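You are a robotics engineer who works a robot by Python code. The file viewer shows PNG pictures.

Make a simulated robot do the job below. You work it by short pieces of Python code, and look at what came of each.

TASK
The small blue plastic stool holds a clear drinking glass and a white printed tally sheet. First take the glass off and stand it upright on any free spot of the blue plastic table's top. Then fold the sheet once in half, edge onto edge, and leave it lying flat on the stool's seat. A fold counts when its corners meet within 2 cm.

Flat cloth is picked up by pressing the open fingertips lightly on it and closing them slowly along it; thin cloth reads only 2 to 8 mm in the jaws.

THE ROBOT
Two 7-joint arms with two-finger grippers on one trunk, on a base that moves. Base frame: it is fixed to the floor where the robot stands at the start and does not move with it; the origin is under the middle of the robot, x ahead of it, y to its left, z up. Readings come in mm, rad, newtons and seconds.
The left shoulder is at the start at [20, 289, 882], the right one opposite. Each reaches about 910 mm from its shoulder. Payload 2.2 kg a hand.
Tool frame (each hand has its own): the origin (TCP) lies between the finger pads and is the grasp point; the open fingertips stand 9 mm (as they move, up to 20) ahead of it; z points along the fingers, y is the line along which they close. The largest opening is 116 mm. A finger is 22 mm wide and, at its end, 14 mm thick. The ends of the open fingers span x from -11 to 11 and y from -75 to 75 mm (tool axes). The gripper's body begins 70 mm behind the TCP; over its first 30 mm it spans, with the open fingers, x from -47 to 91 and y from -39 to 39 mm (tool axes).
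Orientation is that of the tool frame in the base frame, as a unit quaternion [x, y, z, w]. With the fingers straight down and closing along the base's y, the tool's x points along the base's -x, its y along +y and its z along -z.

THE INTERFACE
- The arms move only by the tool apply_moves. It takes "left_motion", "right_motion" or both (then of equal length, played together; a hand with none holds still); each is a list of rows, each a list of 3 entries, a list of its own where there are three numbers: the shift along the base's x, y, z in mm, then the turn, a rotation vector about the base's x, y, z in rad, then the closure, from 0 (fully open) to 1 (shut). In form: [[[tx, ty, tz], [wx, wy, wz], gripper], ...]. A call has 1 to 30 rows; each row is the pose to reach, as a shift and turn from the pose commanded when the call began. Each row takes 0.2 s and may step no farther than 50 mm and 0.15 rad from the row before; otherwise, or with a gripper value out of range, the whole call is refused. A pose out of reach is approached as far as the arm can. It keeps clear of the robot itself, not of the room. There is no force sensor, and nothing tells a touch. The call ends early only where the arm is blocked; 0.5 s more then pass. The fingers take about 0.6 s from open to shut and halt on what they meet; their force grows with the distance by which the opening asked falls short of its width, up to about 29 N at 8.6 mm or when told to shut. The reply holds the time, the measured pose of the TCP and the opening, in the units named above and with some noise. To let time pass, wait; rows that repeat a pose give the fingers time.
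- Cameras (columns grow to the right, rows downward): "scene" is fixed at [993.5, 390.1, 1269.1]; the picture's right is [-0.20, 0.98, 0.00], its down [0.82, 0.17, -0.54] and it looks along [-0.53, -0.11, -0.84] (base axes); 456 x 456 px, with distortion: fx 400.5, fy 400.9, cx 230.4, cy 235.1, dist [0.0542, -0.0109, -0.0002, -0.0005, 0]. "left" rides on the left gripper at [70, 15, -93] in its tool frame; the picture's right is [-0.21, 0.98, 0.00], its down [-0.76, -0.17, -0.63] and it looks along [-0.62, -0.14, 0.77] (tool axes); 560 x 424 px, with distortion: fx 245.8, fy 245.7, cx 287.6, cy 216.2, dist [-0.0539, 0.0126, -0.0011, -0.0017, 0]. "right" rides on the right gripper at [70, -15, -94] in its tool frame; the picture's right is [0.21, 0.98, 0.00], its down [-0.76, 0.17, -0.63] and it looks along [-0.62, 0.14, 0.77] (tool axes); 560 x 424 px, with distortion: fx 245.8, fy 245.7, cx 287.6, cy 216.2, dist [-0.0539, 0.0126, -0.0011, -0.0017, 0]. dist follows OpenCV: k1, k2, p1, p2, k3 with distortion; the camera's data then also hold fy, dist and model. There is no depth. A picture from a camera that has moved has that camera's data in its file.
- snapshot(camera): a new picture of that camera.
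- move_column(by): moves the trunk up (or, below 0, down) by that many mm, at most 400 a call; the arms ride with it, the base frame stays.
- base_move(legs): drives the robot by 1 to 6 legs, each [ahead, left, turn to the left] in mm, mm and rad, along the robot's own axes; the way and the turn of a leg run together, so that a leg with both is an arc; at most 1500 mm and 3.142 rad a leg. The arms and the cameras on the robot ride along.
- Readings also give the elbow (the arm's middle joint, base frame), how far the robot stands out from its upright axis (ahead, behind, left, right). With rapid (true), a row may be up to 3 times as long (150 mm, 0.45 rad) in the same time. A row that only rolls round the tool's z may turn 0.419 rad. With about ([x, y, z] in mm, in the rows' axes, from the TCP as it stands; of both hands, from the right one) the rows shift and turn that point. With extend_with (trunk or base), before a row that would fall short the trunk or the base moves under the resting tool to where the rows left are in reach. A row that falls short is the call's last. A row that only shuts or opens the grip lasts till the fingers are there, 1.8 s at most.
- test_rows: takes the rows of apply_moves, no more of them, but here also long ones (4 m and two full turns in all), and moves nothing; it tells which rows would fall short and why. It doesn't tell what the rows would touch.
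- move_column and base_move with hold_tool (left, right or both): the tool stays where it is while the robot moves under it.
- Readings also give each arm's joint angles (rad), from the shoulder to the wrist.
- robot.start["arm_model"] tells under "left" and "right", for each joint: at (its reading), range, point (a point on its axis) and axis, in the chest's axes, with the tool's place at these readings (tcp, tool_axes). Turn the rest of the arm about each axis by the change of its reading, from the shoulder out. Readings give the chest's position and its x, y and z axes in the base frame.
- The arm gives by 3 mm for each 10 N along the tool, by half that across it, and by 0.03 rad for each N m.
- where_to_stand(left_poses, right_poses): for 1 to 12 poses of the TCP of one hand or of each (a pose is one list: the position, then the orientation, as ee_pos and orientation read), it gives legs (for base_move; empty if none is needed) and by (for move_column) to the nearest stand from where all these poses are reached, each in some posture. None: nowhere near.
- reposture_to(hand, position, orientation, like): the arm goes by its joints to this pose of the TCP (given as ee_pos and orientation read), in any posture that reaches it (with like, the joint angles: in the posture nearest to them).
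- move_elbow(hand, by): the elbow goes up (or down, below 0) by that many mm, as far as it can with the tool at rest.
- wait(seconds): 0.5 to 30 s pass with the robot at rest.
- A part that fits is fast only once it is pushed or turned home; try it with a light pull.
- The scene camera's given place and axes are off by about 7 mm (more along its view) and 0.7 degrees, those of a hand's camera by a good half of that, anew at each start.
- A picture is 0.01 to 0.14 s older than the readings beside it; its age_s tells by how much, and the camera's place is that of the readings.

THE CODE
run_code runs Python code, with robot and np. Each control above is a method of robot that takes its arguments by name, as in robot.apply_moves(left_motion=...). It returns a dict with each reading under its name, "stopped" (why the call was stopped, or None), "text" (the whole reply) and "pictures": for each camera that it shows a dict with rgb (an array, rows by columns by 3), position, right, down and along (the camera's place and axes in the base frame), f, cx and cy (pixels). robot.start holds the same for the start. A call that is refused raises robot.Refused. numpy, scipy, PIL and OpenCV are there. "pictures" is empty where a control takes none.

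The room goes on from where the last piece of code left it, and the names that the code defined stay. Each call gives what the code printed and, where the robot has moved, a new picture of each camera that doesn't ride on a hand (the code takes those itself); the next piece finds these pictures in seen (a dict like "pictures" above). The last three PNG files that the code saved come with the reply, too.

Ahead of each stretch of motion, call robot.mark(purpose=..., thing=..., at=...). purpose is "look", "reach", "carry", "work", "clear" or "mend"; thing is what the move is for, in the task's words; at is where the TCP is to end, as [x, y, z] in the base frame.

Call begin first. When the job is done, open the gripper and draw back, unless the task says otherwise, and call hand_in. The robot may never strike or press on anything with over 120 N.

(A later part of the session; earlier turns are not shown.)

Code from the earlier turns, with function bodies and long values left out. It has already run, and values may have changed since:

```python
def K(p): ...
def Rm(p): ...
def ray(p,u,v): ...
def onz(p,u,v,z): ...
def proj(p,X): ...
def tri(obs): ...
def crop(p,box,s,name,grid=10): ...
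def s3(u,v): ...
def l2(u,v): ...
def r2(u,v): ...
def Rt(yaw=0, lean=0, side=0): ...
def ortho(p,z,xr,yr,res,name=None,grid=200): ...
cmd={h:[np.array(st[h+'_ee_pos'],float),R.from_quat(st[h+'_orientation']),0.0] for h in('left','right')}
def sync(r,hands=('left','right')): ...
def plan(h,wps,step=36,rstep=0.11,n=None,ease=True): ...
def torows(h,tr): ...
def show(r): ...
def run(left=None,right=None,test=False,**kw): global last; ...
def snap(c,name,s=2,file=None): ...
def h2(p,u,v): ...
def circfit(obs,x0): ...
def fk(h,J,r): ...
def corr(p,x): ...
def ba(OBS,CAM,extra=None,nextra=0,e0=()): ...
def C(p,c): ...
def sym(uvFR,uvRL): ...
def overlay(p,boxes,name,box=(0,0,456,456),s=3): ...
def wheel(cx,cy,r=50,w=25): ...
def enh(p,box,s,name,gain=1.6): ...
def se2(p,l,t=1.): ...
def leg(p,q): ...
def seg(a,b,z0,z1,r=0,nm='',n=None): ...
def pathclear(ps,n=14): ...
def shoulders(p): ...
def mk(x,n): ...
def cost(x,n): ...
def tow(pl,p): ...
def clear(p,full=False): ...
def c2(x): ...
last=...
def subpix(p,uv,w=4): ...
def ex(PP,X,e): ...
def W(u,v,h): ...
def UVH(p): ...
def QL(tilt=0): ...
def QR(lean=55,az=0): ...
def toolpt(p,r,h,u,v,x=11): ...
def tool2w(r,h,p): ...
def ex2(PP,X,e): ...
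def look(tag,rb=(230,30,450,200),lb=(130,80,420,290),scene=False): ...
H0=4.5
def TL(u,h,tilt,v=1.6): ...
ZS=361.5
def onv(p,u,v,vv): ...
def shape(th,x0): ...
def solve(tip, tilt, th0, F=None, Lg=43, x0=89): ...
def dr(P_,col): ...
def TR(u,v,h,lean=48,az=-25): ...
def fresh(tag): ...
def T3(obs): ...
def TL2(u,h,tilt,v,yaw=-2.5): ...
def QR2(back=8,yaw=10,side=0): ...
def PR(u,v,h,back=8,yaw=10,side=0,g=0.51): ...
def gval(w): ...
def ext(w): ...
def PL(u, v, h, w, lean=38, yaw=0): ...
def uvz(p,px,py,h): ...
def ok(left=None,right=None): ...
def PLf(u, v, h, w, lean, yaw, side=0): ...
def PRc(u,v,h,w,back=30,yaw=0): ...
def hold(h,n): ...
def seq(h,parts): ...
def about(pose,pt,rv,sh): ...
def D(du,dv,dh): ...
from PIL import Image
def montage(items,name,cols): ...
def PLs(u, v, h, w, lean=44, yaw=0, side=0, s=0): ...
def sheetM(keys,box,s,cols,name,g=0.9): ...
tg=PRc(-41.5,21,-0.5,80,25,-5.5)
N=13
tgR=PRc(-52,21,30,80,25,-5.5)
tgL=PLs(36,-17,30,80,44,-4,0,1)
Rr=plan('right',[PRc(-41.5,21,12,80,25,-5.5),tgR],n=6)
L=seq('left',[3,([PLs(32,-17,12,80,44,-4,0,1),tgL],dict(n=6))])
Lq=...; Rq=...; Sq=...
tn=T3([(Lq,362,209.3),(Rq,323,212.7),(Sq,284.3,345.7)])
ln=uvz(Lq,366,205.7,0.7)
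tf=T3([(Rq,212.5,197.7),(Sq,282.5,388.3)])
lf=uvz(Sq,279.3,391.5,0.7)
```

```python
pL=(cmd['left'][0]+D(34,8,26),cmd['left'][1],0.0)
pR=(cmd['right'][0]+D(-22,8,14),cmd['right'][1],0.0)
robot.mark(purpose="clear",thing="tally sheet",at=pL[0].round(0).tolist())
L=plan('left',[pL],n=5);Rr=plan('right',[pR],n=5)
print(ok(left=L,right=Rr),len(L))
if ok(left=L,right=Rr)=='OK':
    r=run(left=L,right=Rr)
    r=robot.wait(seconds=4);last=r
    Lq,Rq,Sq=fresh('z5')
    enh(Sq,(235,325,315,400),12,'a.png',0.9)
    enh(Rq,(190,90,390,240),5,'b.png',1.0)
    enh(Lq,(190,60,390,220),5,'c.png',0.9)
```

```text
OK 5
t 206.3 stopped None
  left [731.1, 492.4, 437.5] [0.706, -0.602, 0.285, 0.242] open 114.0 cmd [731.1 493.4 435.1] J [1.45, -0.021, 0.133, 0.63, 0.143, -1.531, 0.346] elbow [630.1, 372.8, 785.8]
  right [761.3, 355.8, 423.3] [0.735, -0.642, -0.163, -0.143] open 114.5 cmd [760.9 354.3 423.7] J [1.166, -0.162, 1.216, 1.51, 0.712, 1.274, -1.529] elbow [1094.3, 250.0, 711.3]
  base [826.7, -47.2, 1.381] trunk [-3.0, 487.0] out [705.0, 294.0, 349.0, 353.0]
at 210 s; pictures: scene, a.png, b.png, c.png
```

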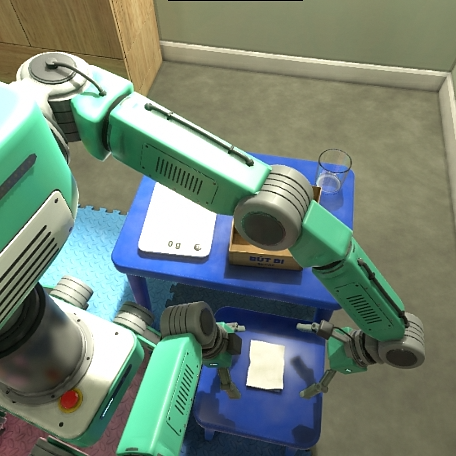

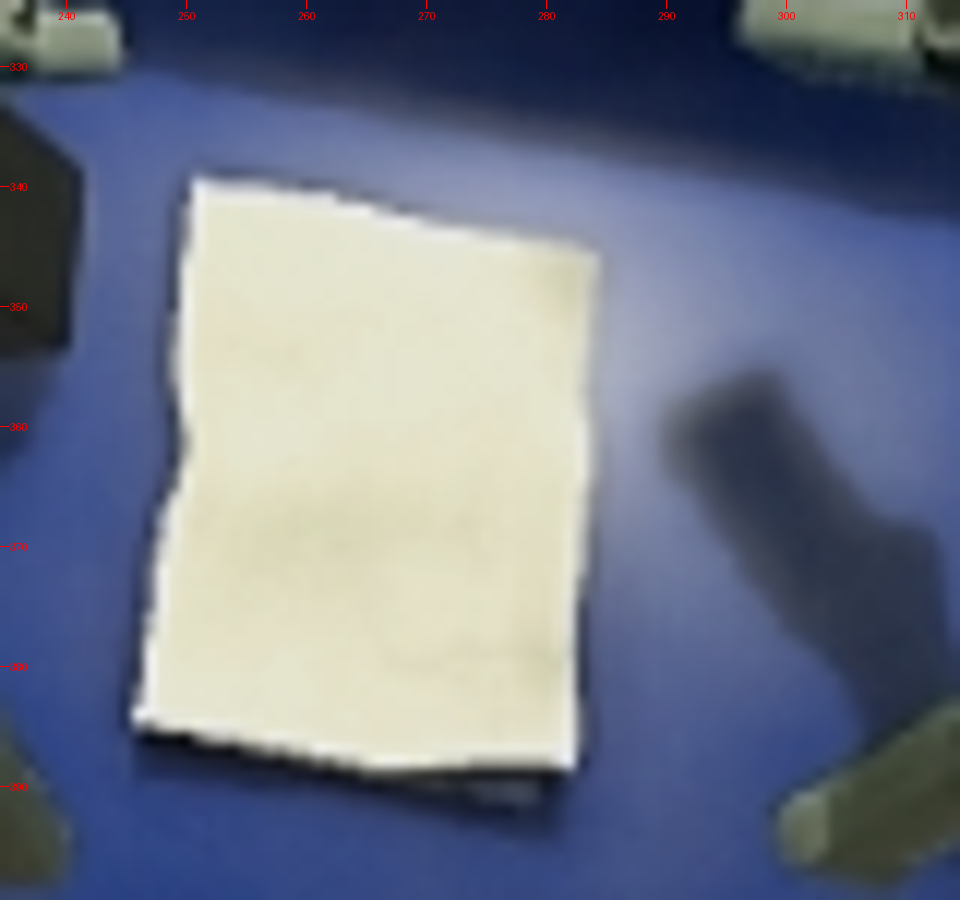

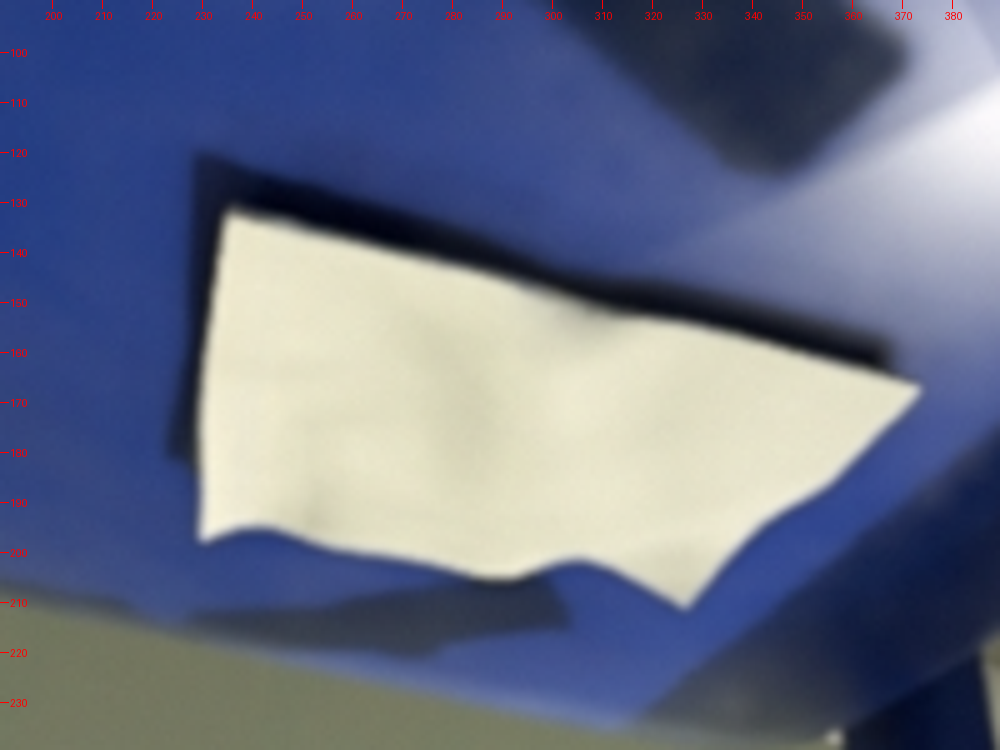

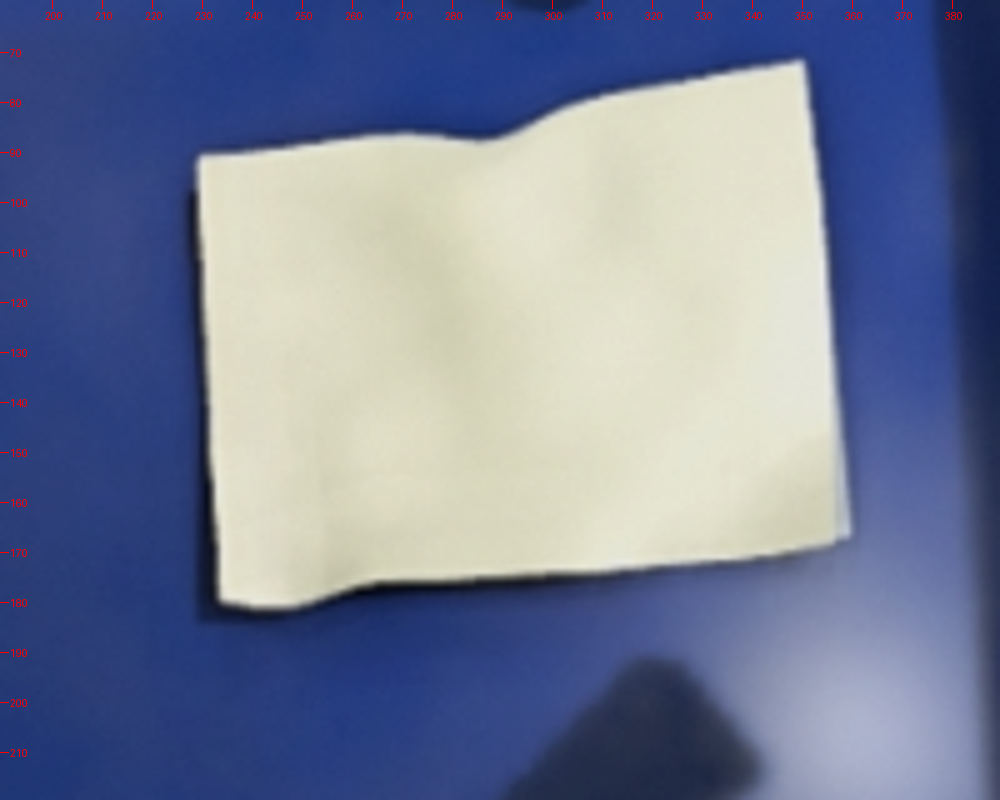

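```python
for nm,l,rr,s in(('top near',(356.7,168),(326.7,211.7),(284.3,345.7)),('top far',(233,180),(229.5,198.3),(282.5,388.7)),('fold far',(229,90.5),(235,131.5),(245.4,384.8)),('fold near',(350.3,71.3),(374,167.5),(250.3,339.3))):
    print(nm,'LR',T3([(Lq,*l),(Rq,*rr)]),'LS',T3([(Lq,*l),(Sq,*s)]),'RS',T3([(Rq,*rr),(Sq,*s)]))
print('low near',uvz(Lq,359.7,167,0.7))
print('low far',[uvz(Sq,279.4,391.5,h) for h in(0.7,4,8)])
for h in(0.7,4,8):
    x=onz(Sq,279.4,391.5,ZS+h);print(h,proj(Lq,x),proj(Rq,x))
print('shadow corner', uvz(Lq,229,183.5,0), uvz(Rq,222.5,181,0), uvz(Sq,281,394.5,0))
enh(Sq,(262,378,290,400),30,'a.png',2.2)
enh(Lq,(215,160,265,195),18,'b.png',2.0)
enh(Sq,(300,135,370,210),10,'c.png',1.0)
```

```text
top near LR (array([ 41.3, -17.5,   6.6]), [0.3, 0.3]) LS (array([ 40.9, -17.9,   5. ]), [0.2, 0.2]) RS (array([ 40.7, -17. ,   6.8]), [0.0, 0.0])
top far LR (array([27.5, 76.4, 13.6]), [0.2, 0.2]) LS (array([27.4, 76.8, 13.2]), [0.1, 0.1]) RS (array([27.6, 76.5, 13.4]), [0.3, 0.3])
fold far LR (array([-50.8,  66.5,   7. ]), [0.2, 0.2]) LS (array([-51. ,  66.7,   6.8]), [0.1, 0.1]) RS (array([-51.1,  66.5,   7.1]), [0.2, 0.2])
fold near LR (array([-35.6, -32.3,   6.6]), [0.3, 0.3]) LS (array([-36.2, -32.9,   5.9]), [0.1, 0.1]) RS (array([-36.2, -32.2,   7. ]), [0.4, 0.4])
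low near [ 39.7 -21.2   0.7]
low far [array([22. , 79.7,  0.7]), array([21.6, 80.4,  4. ]), array([21.1, 81.2,  8. ])]
0.7 [[233.90143928 177.88707996]] [[227.75505141 182.55081472]]
4 [[231.57111149 176.75735013]] [[226.22348637 185.26975988]]
8 [[228.65057707 175.34166077]] [[224.33400071 188.62691719]]
shadow corner [25.3 85.1  0. ] [21.7 84.6  0. ] [25.  85.7  0. ]
at 210 s; pictures: a.png, b.png, c.png
```

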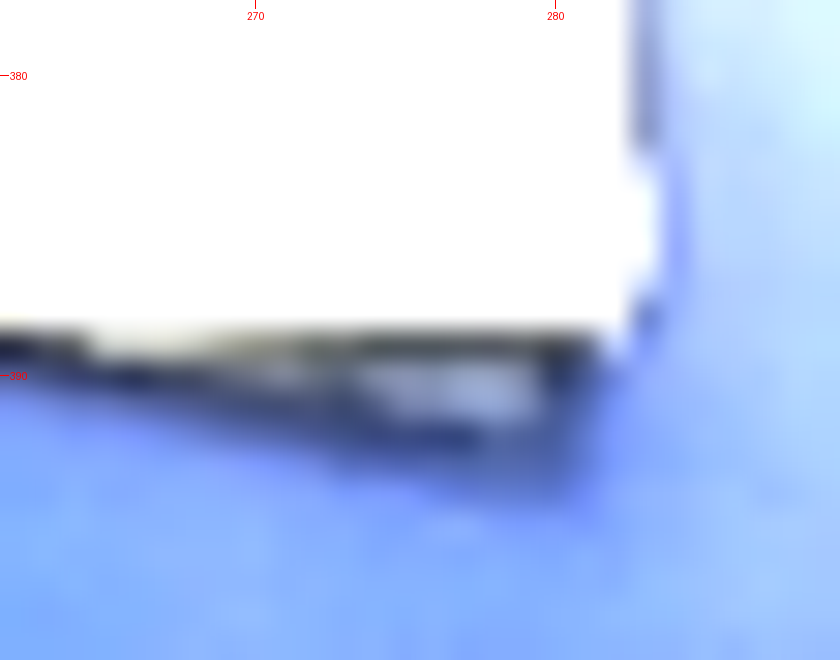

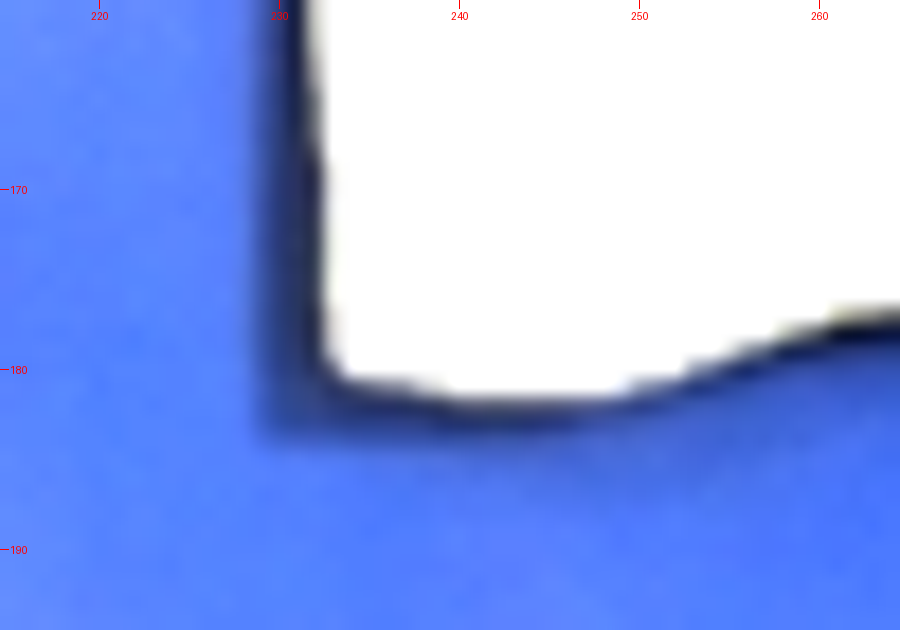

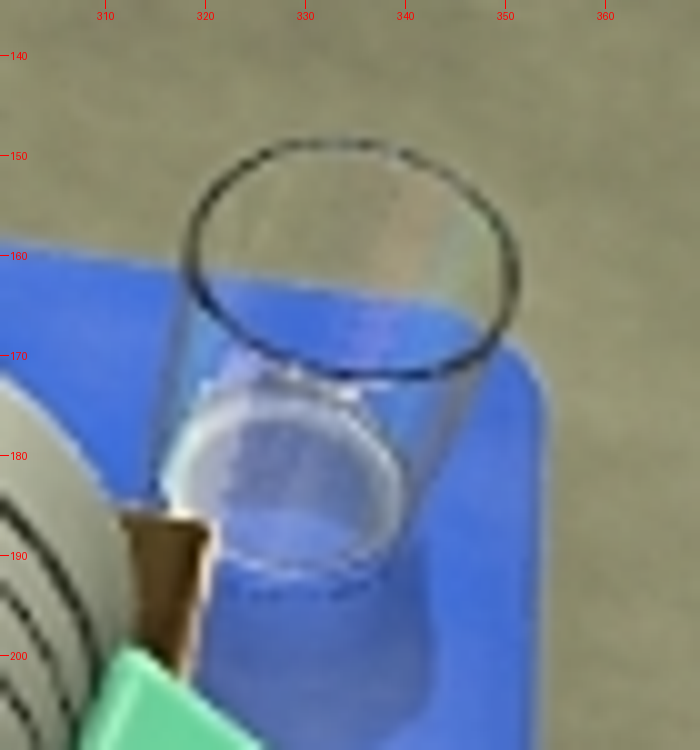

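```python
import cv2
def outline(p,seed):
    a=p['rgb'].astype(int);m=((a[...,0]>140)&(a[...,1]>140)&(a[...,0]>a[...,2]-5)).astype('u1')
    n,lab=cv2.connectedComponents(m);m=(lab==lab[seed[1],seed[0]]).astype('u1')
    c=max(cv2.findContours(m,cv2.RETR_EXTERNAL,cv2.CHAIN_APPROX_NONE)[0],key=len)[:,0,:].astype(float);return c,m
cl,ml=outline(Lq,(290,130));cr,mr=outline(Rq,(290,175))
from scipy.ndimage import distance_transform_edt,map_coordinates
sd=distance_transform_edt(mr)-distance_transform_edt(1-mr)
hs=np.arange(-2,26,0.5)
for px,py in cl[::14]:
    X=np.array([onz(Lq,px,py,ZS+h) for h in hs]);q=proj(Rq,X);d=map_coordinates(sd,[q[:,1],q[:,0]],order=1)-0.5
    z=[hs[i] for i in range(len(hs)-1) if d[i]*d[i+1]<=0]
    print((int(px),int(py)),uvz(Lq,px,py,8)[:2],z)
```

```text
(347, 73) [-34.2 -29.5] [np.float64(6.0), np.float64(9.5)]
(333, 76) [-35.1 -18.5] [np.float64(5.5), np.float64(21.5)]
(319, 78) [-36.9  -7.6] [np.float64(5.0)]
(305, 81) [-37.9   3.7] [np.float64(5.0)]
(291, 88) [-35.6  15.9] [np.float64(4.0)]
(277, 88) [-39.2  26.8] [np.float64(4.5)]
(263, 88) [-42.9  38. ] [np.float64(5.0)]
(249, 90) [-44.9  49.7] [np.float64(5.5)]
(235, 91) [-48.   61.5] [np.float64(6.0)]
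(230, 101) [-40.7  67.5] [np.float64(6.0)]
(231, 115) [-28.3  69. ] [np.float64(5.0)]
(231, 129) [-16.5  71.5] [np.float64(4.5)]
(232, 143) [-4.6 73. ] [np.float64(4.0), np.float64(23.5)]
(233, 157) [ 7.2 74.6] [np.float64(4.5), np.float64(19.5)]
(234, 171) [18.8 76.1] [np.float64(11.5), np.float64(14.5)]
(240, 181) [28.1 72.9] [np.float64(9.0)]
(254, 179) [29.5 61.3] [np.float64(7.0)]
(268, 175) [29.3 49.6] [np.float64(9.0)]
(282, 175) [32.2 38.8] [np.float64(7.0)]
(296, 174) [34.2 28. ] [np.float64(7.5)]
(310, 173) [36.3 17.3] [np.float64(6.0)]
(324, 172) [38.3  6.8] [np.float64(-0.5)]
(338, 171) [40.2 -3.5] [np.float64(1.0)]
(352, 168) [ 40.6 -14.1] [np.float64(4.5)]
(357, 157) [ 33.4 -19.8] [np.float64(-0.5)]
(356, 143) [ 22.7 -21.8] [np.float64(-1.0)]
(355, 129) [ 11.8 -23.8] [np.float64(0.5)]
(354, 115) [  0.8 -25.9] [np.float64(3.5)]
(353, 101) [-10.4 -28. ] [np.float64(4.5)]
(351, 87) [-22.  -29.4] [np.float64(-1.5), np.float64(5.0)]
(349, 73) [-33.7 -30.9] []
at 210 s; pictures: none, as the robot has not moved
```

```python
pL=(cmd['left'][0]+D(10,20,140),cmd['left'][1],0.0)
pR=(cmd['right'][0]+D(-30,35,130),cmd['right'][1],0.0)
robot.mark(purpose="clear",thing="tally sheet",at=pL[0].round(0).tolist())
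L=plan('left',[pL],n=7);Rr=plan('right',[pR],n=7)
print(ok(left=L,right=Rr),len(L))
if ok(left=L,right=Rr)=='OK':
    r=run(left=L,right=Rr)
    Lq,Rq,Sq=fresh('z6')
    enh(Sq,(235,325,315,400),12,'a.png',0.9)
    Image.fromarray(Rq['rgb']).resize((1120,848)).save('b.png')
    Image.fromarray(Lq['rgb']).resize((1120,848)).save('c.png')
```

```text
OK 7
t 212.2 stopped None
  left [749.3, 506.0, 575.8] [0.706, -0.601, 0.286, 0.243] open 114.0 cmd [748.3 507.7 575.1] J [1.777, -0.021, 0.155, 0.894, 0.164, -1.585, 0.4] elbow [629.8, 378.6, 904.4]
  right [802.2, 331.8, 555.0] [0.735, -0.642, -0.163, -0.143] open 114.5 cmd [801.8 333.  553.7] J [1.351, -0.019, 1.386, 1.887, 0.864, 1.503, -1.489] elbow [1144.6, 271.2, 777.6]
  base [826.7, -47.2, 1.381] trunk [-3.0, 487.0] out [721.0, 294.0, 348.0, 346.0]
at 212 s; pictures: scene, a.png, b.png, c.png
```

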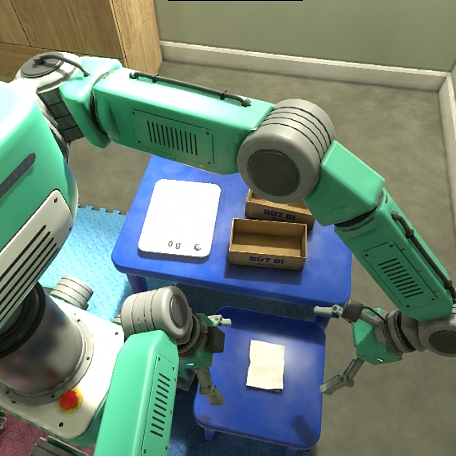

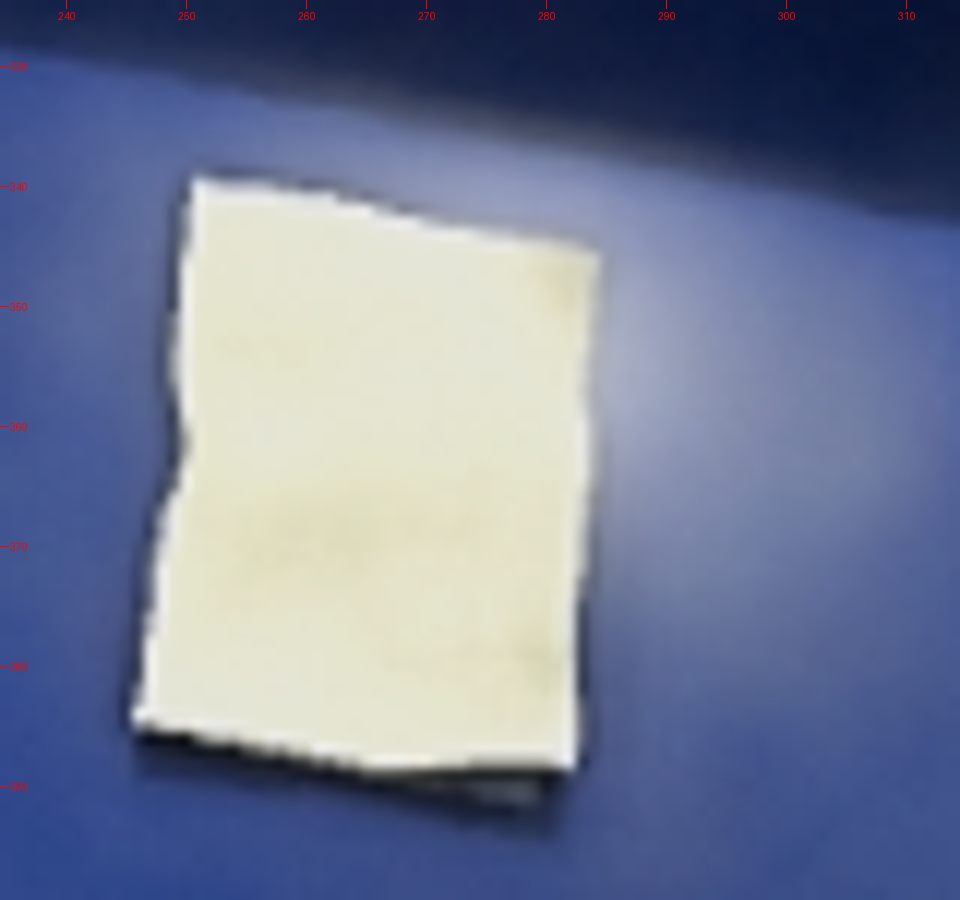

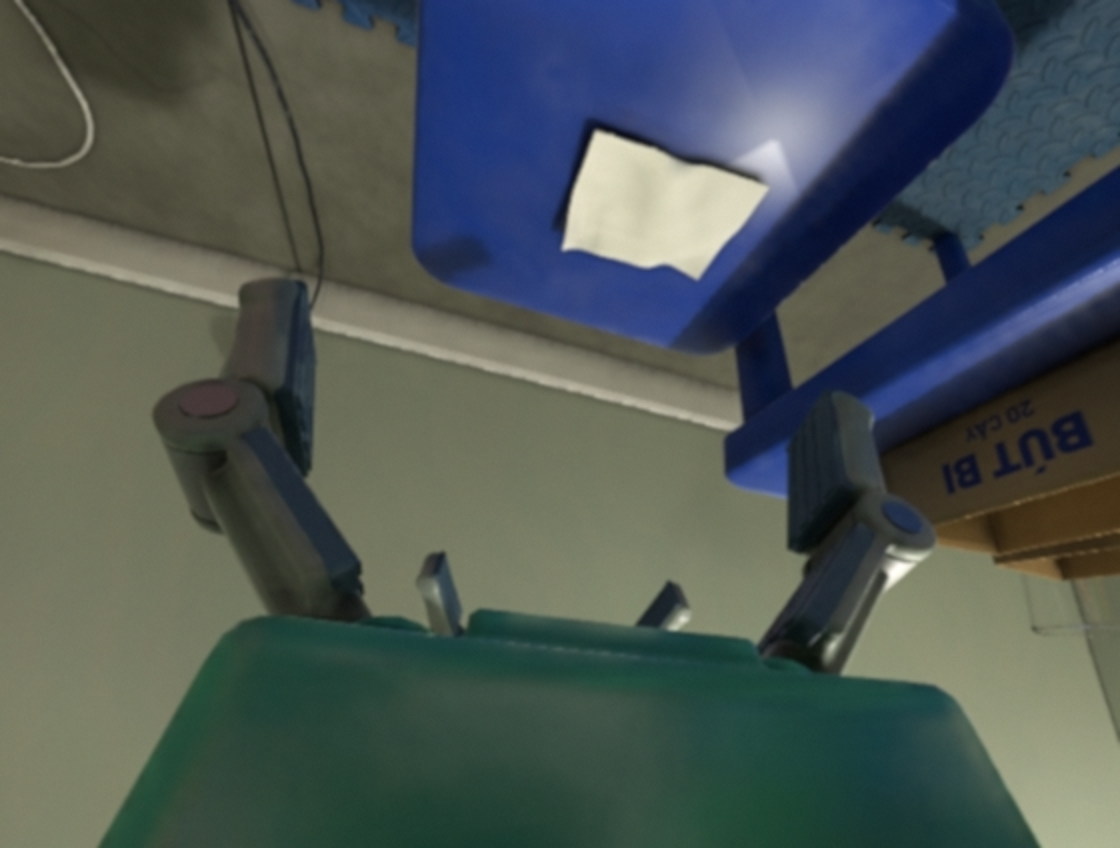

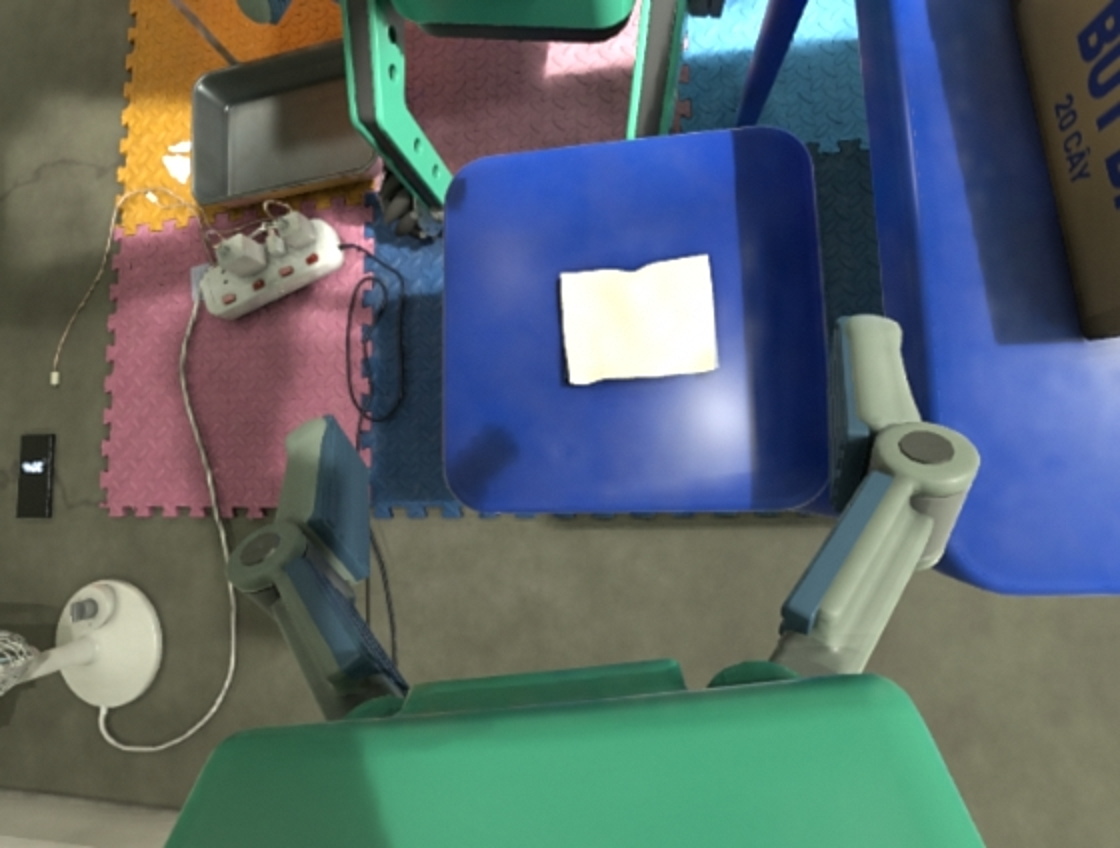

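Request:
hand_in()

```text
Handed in.
```

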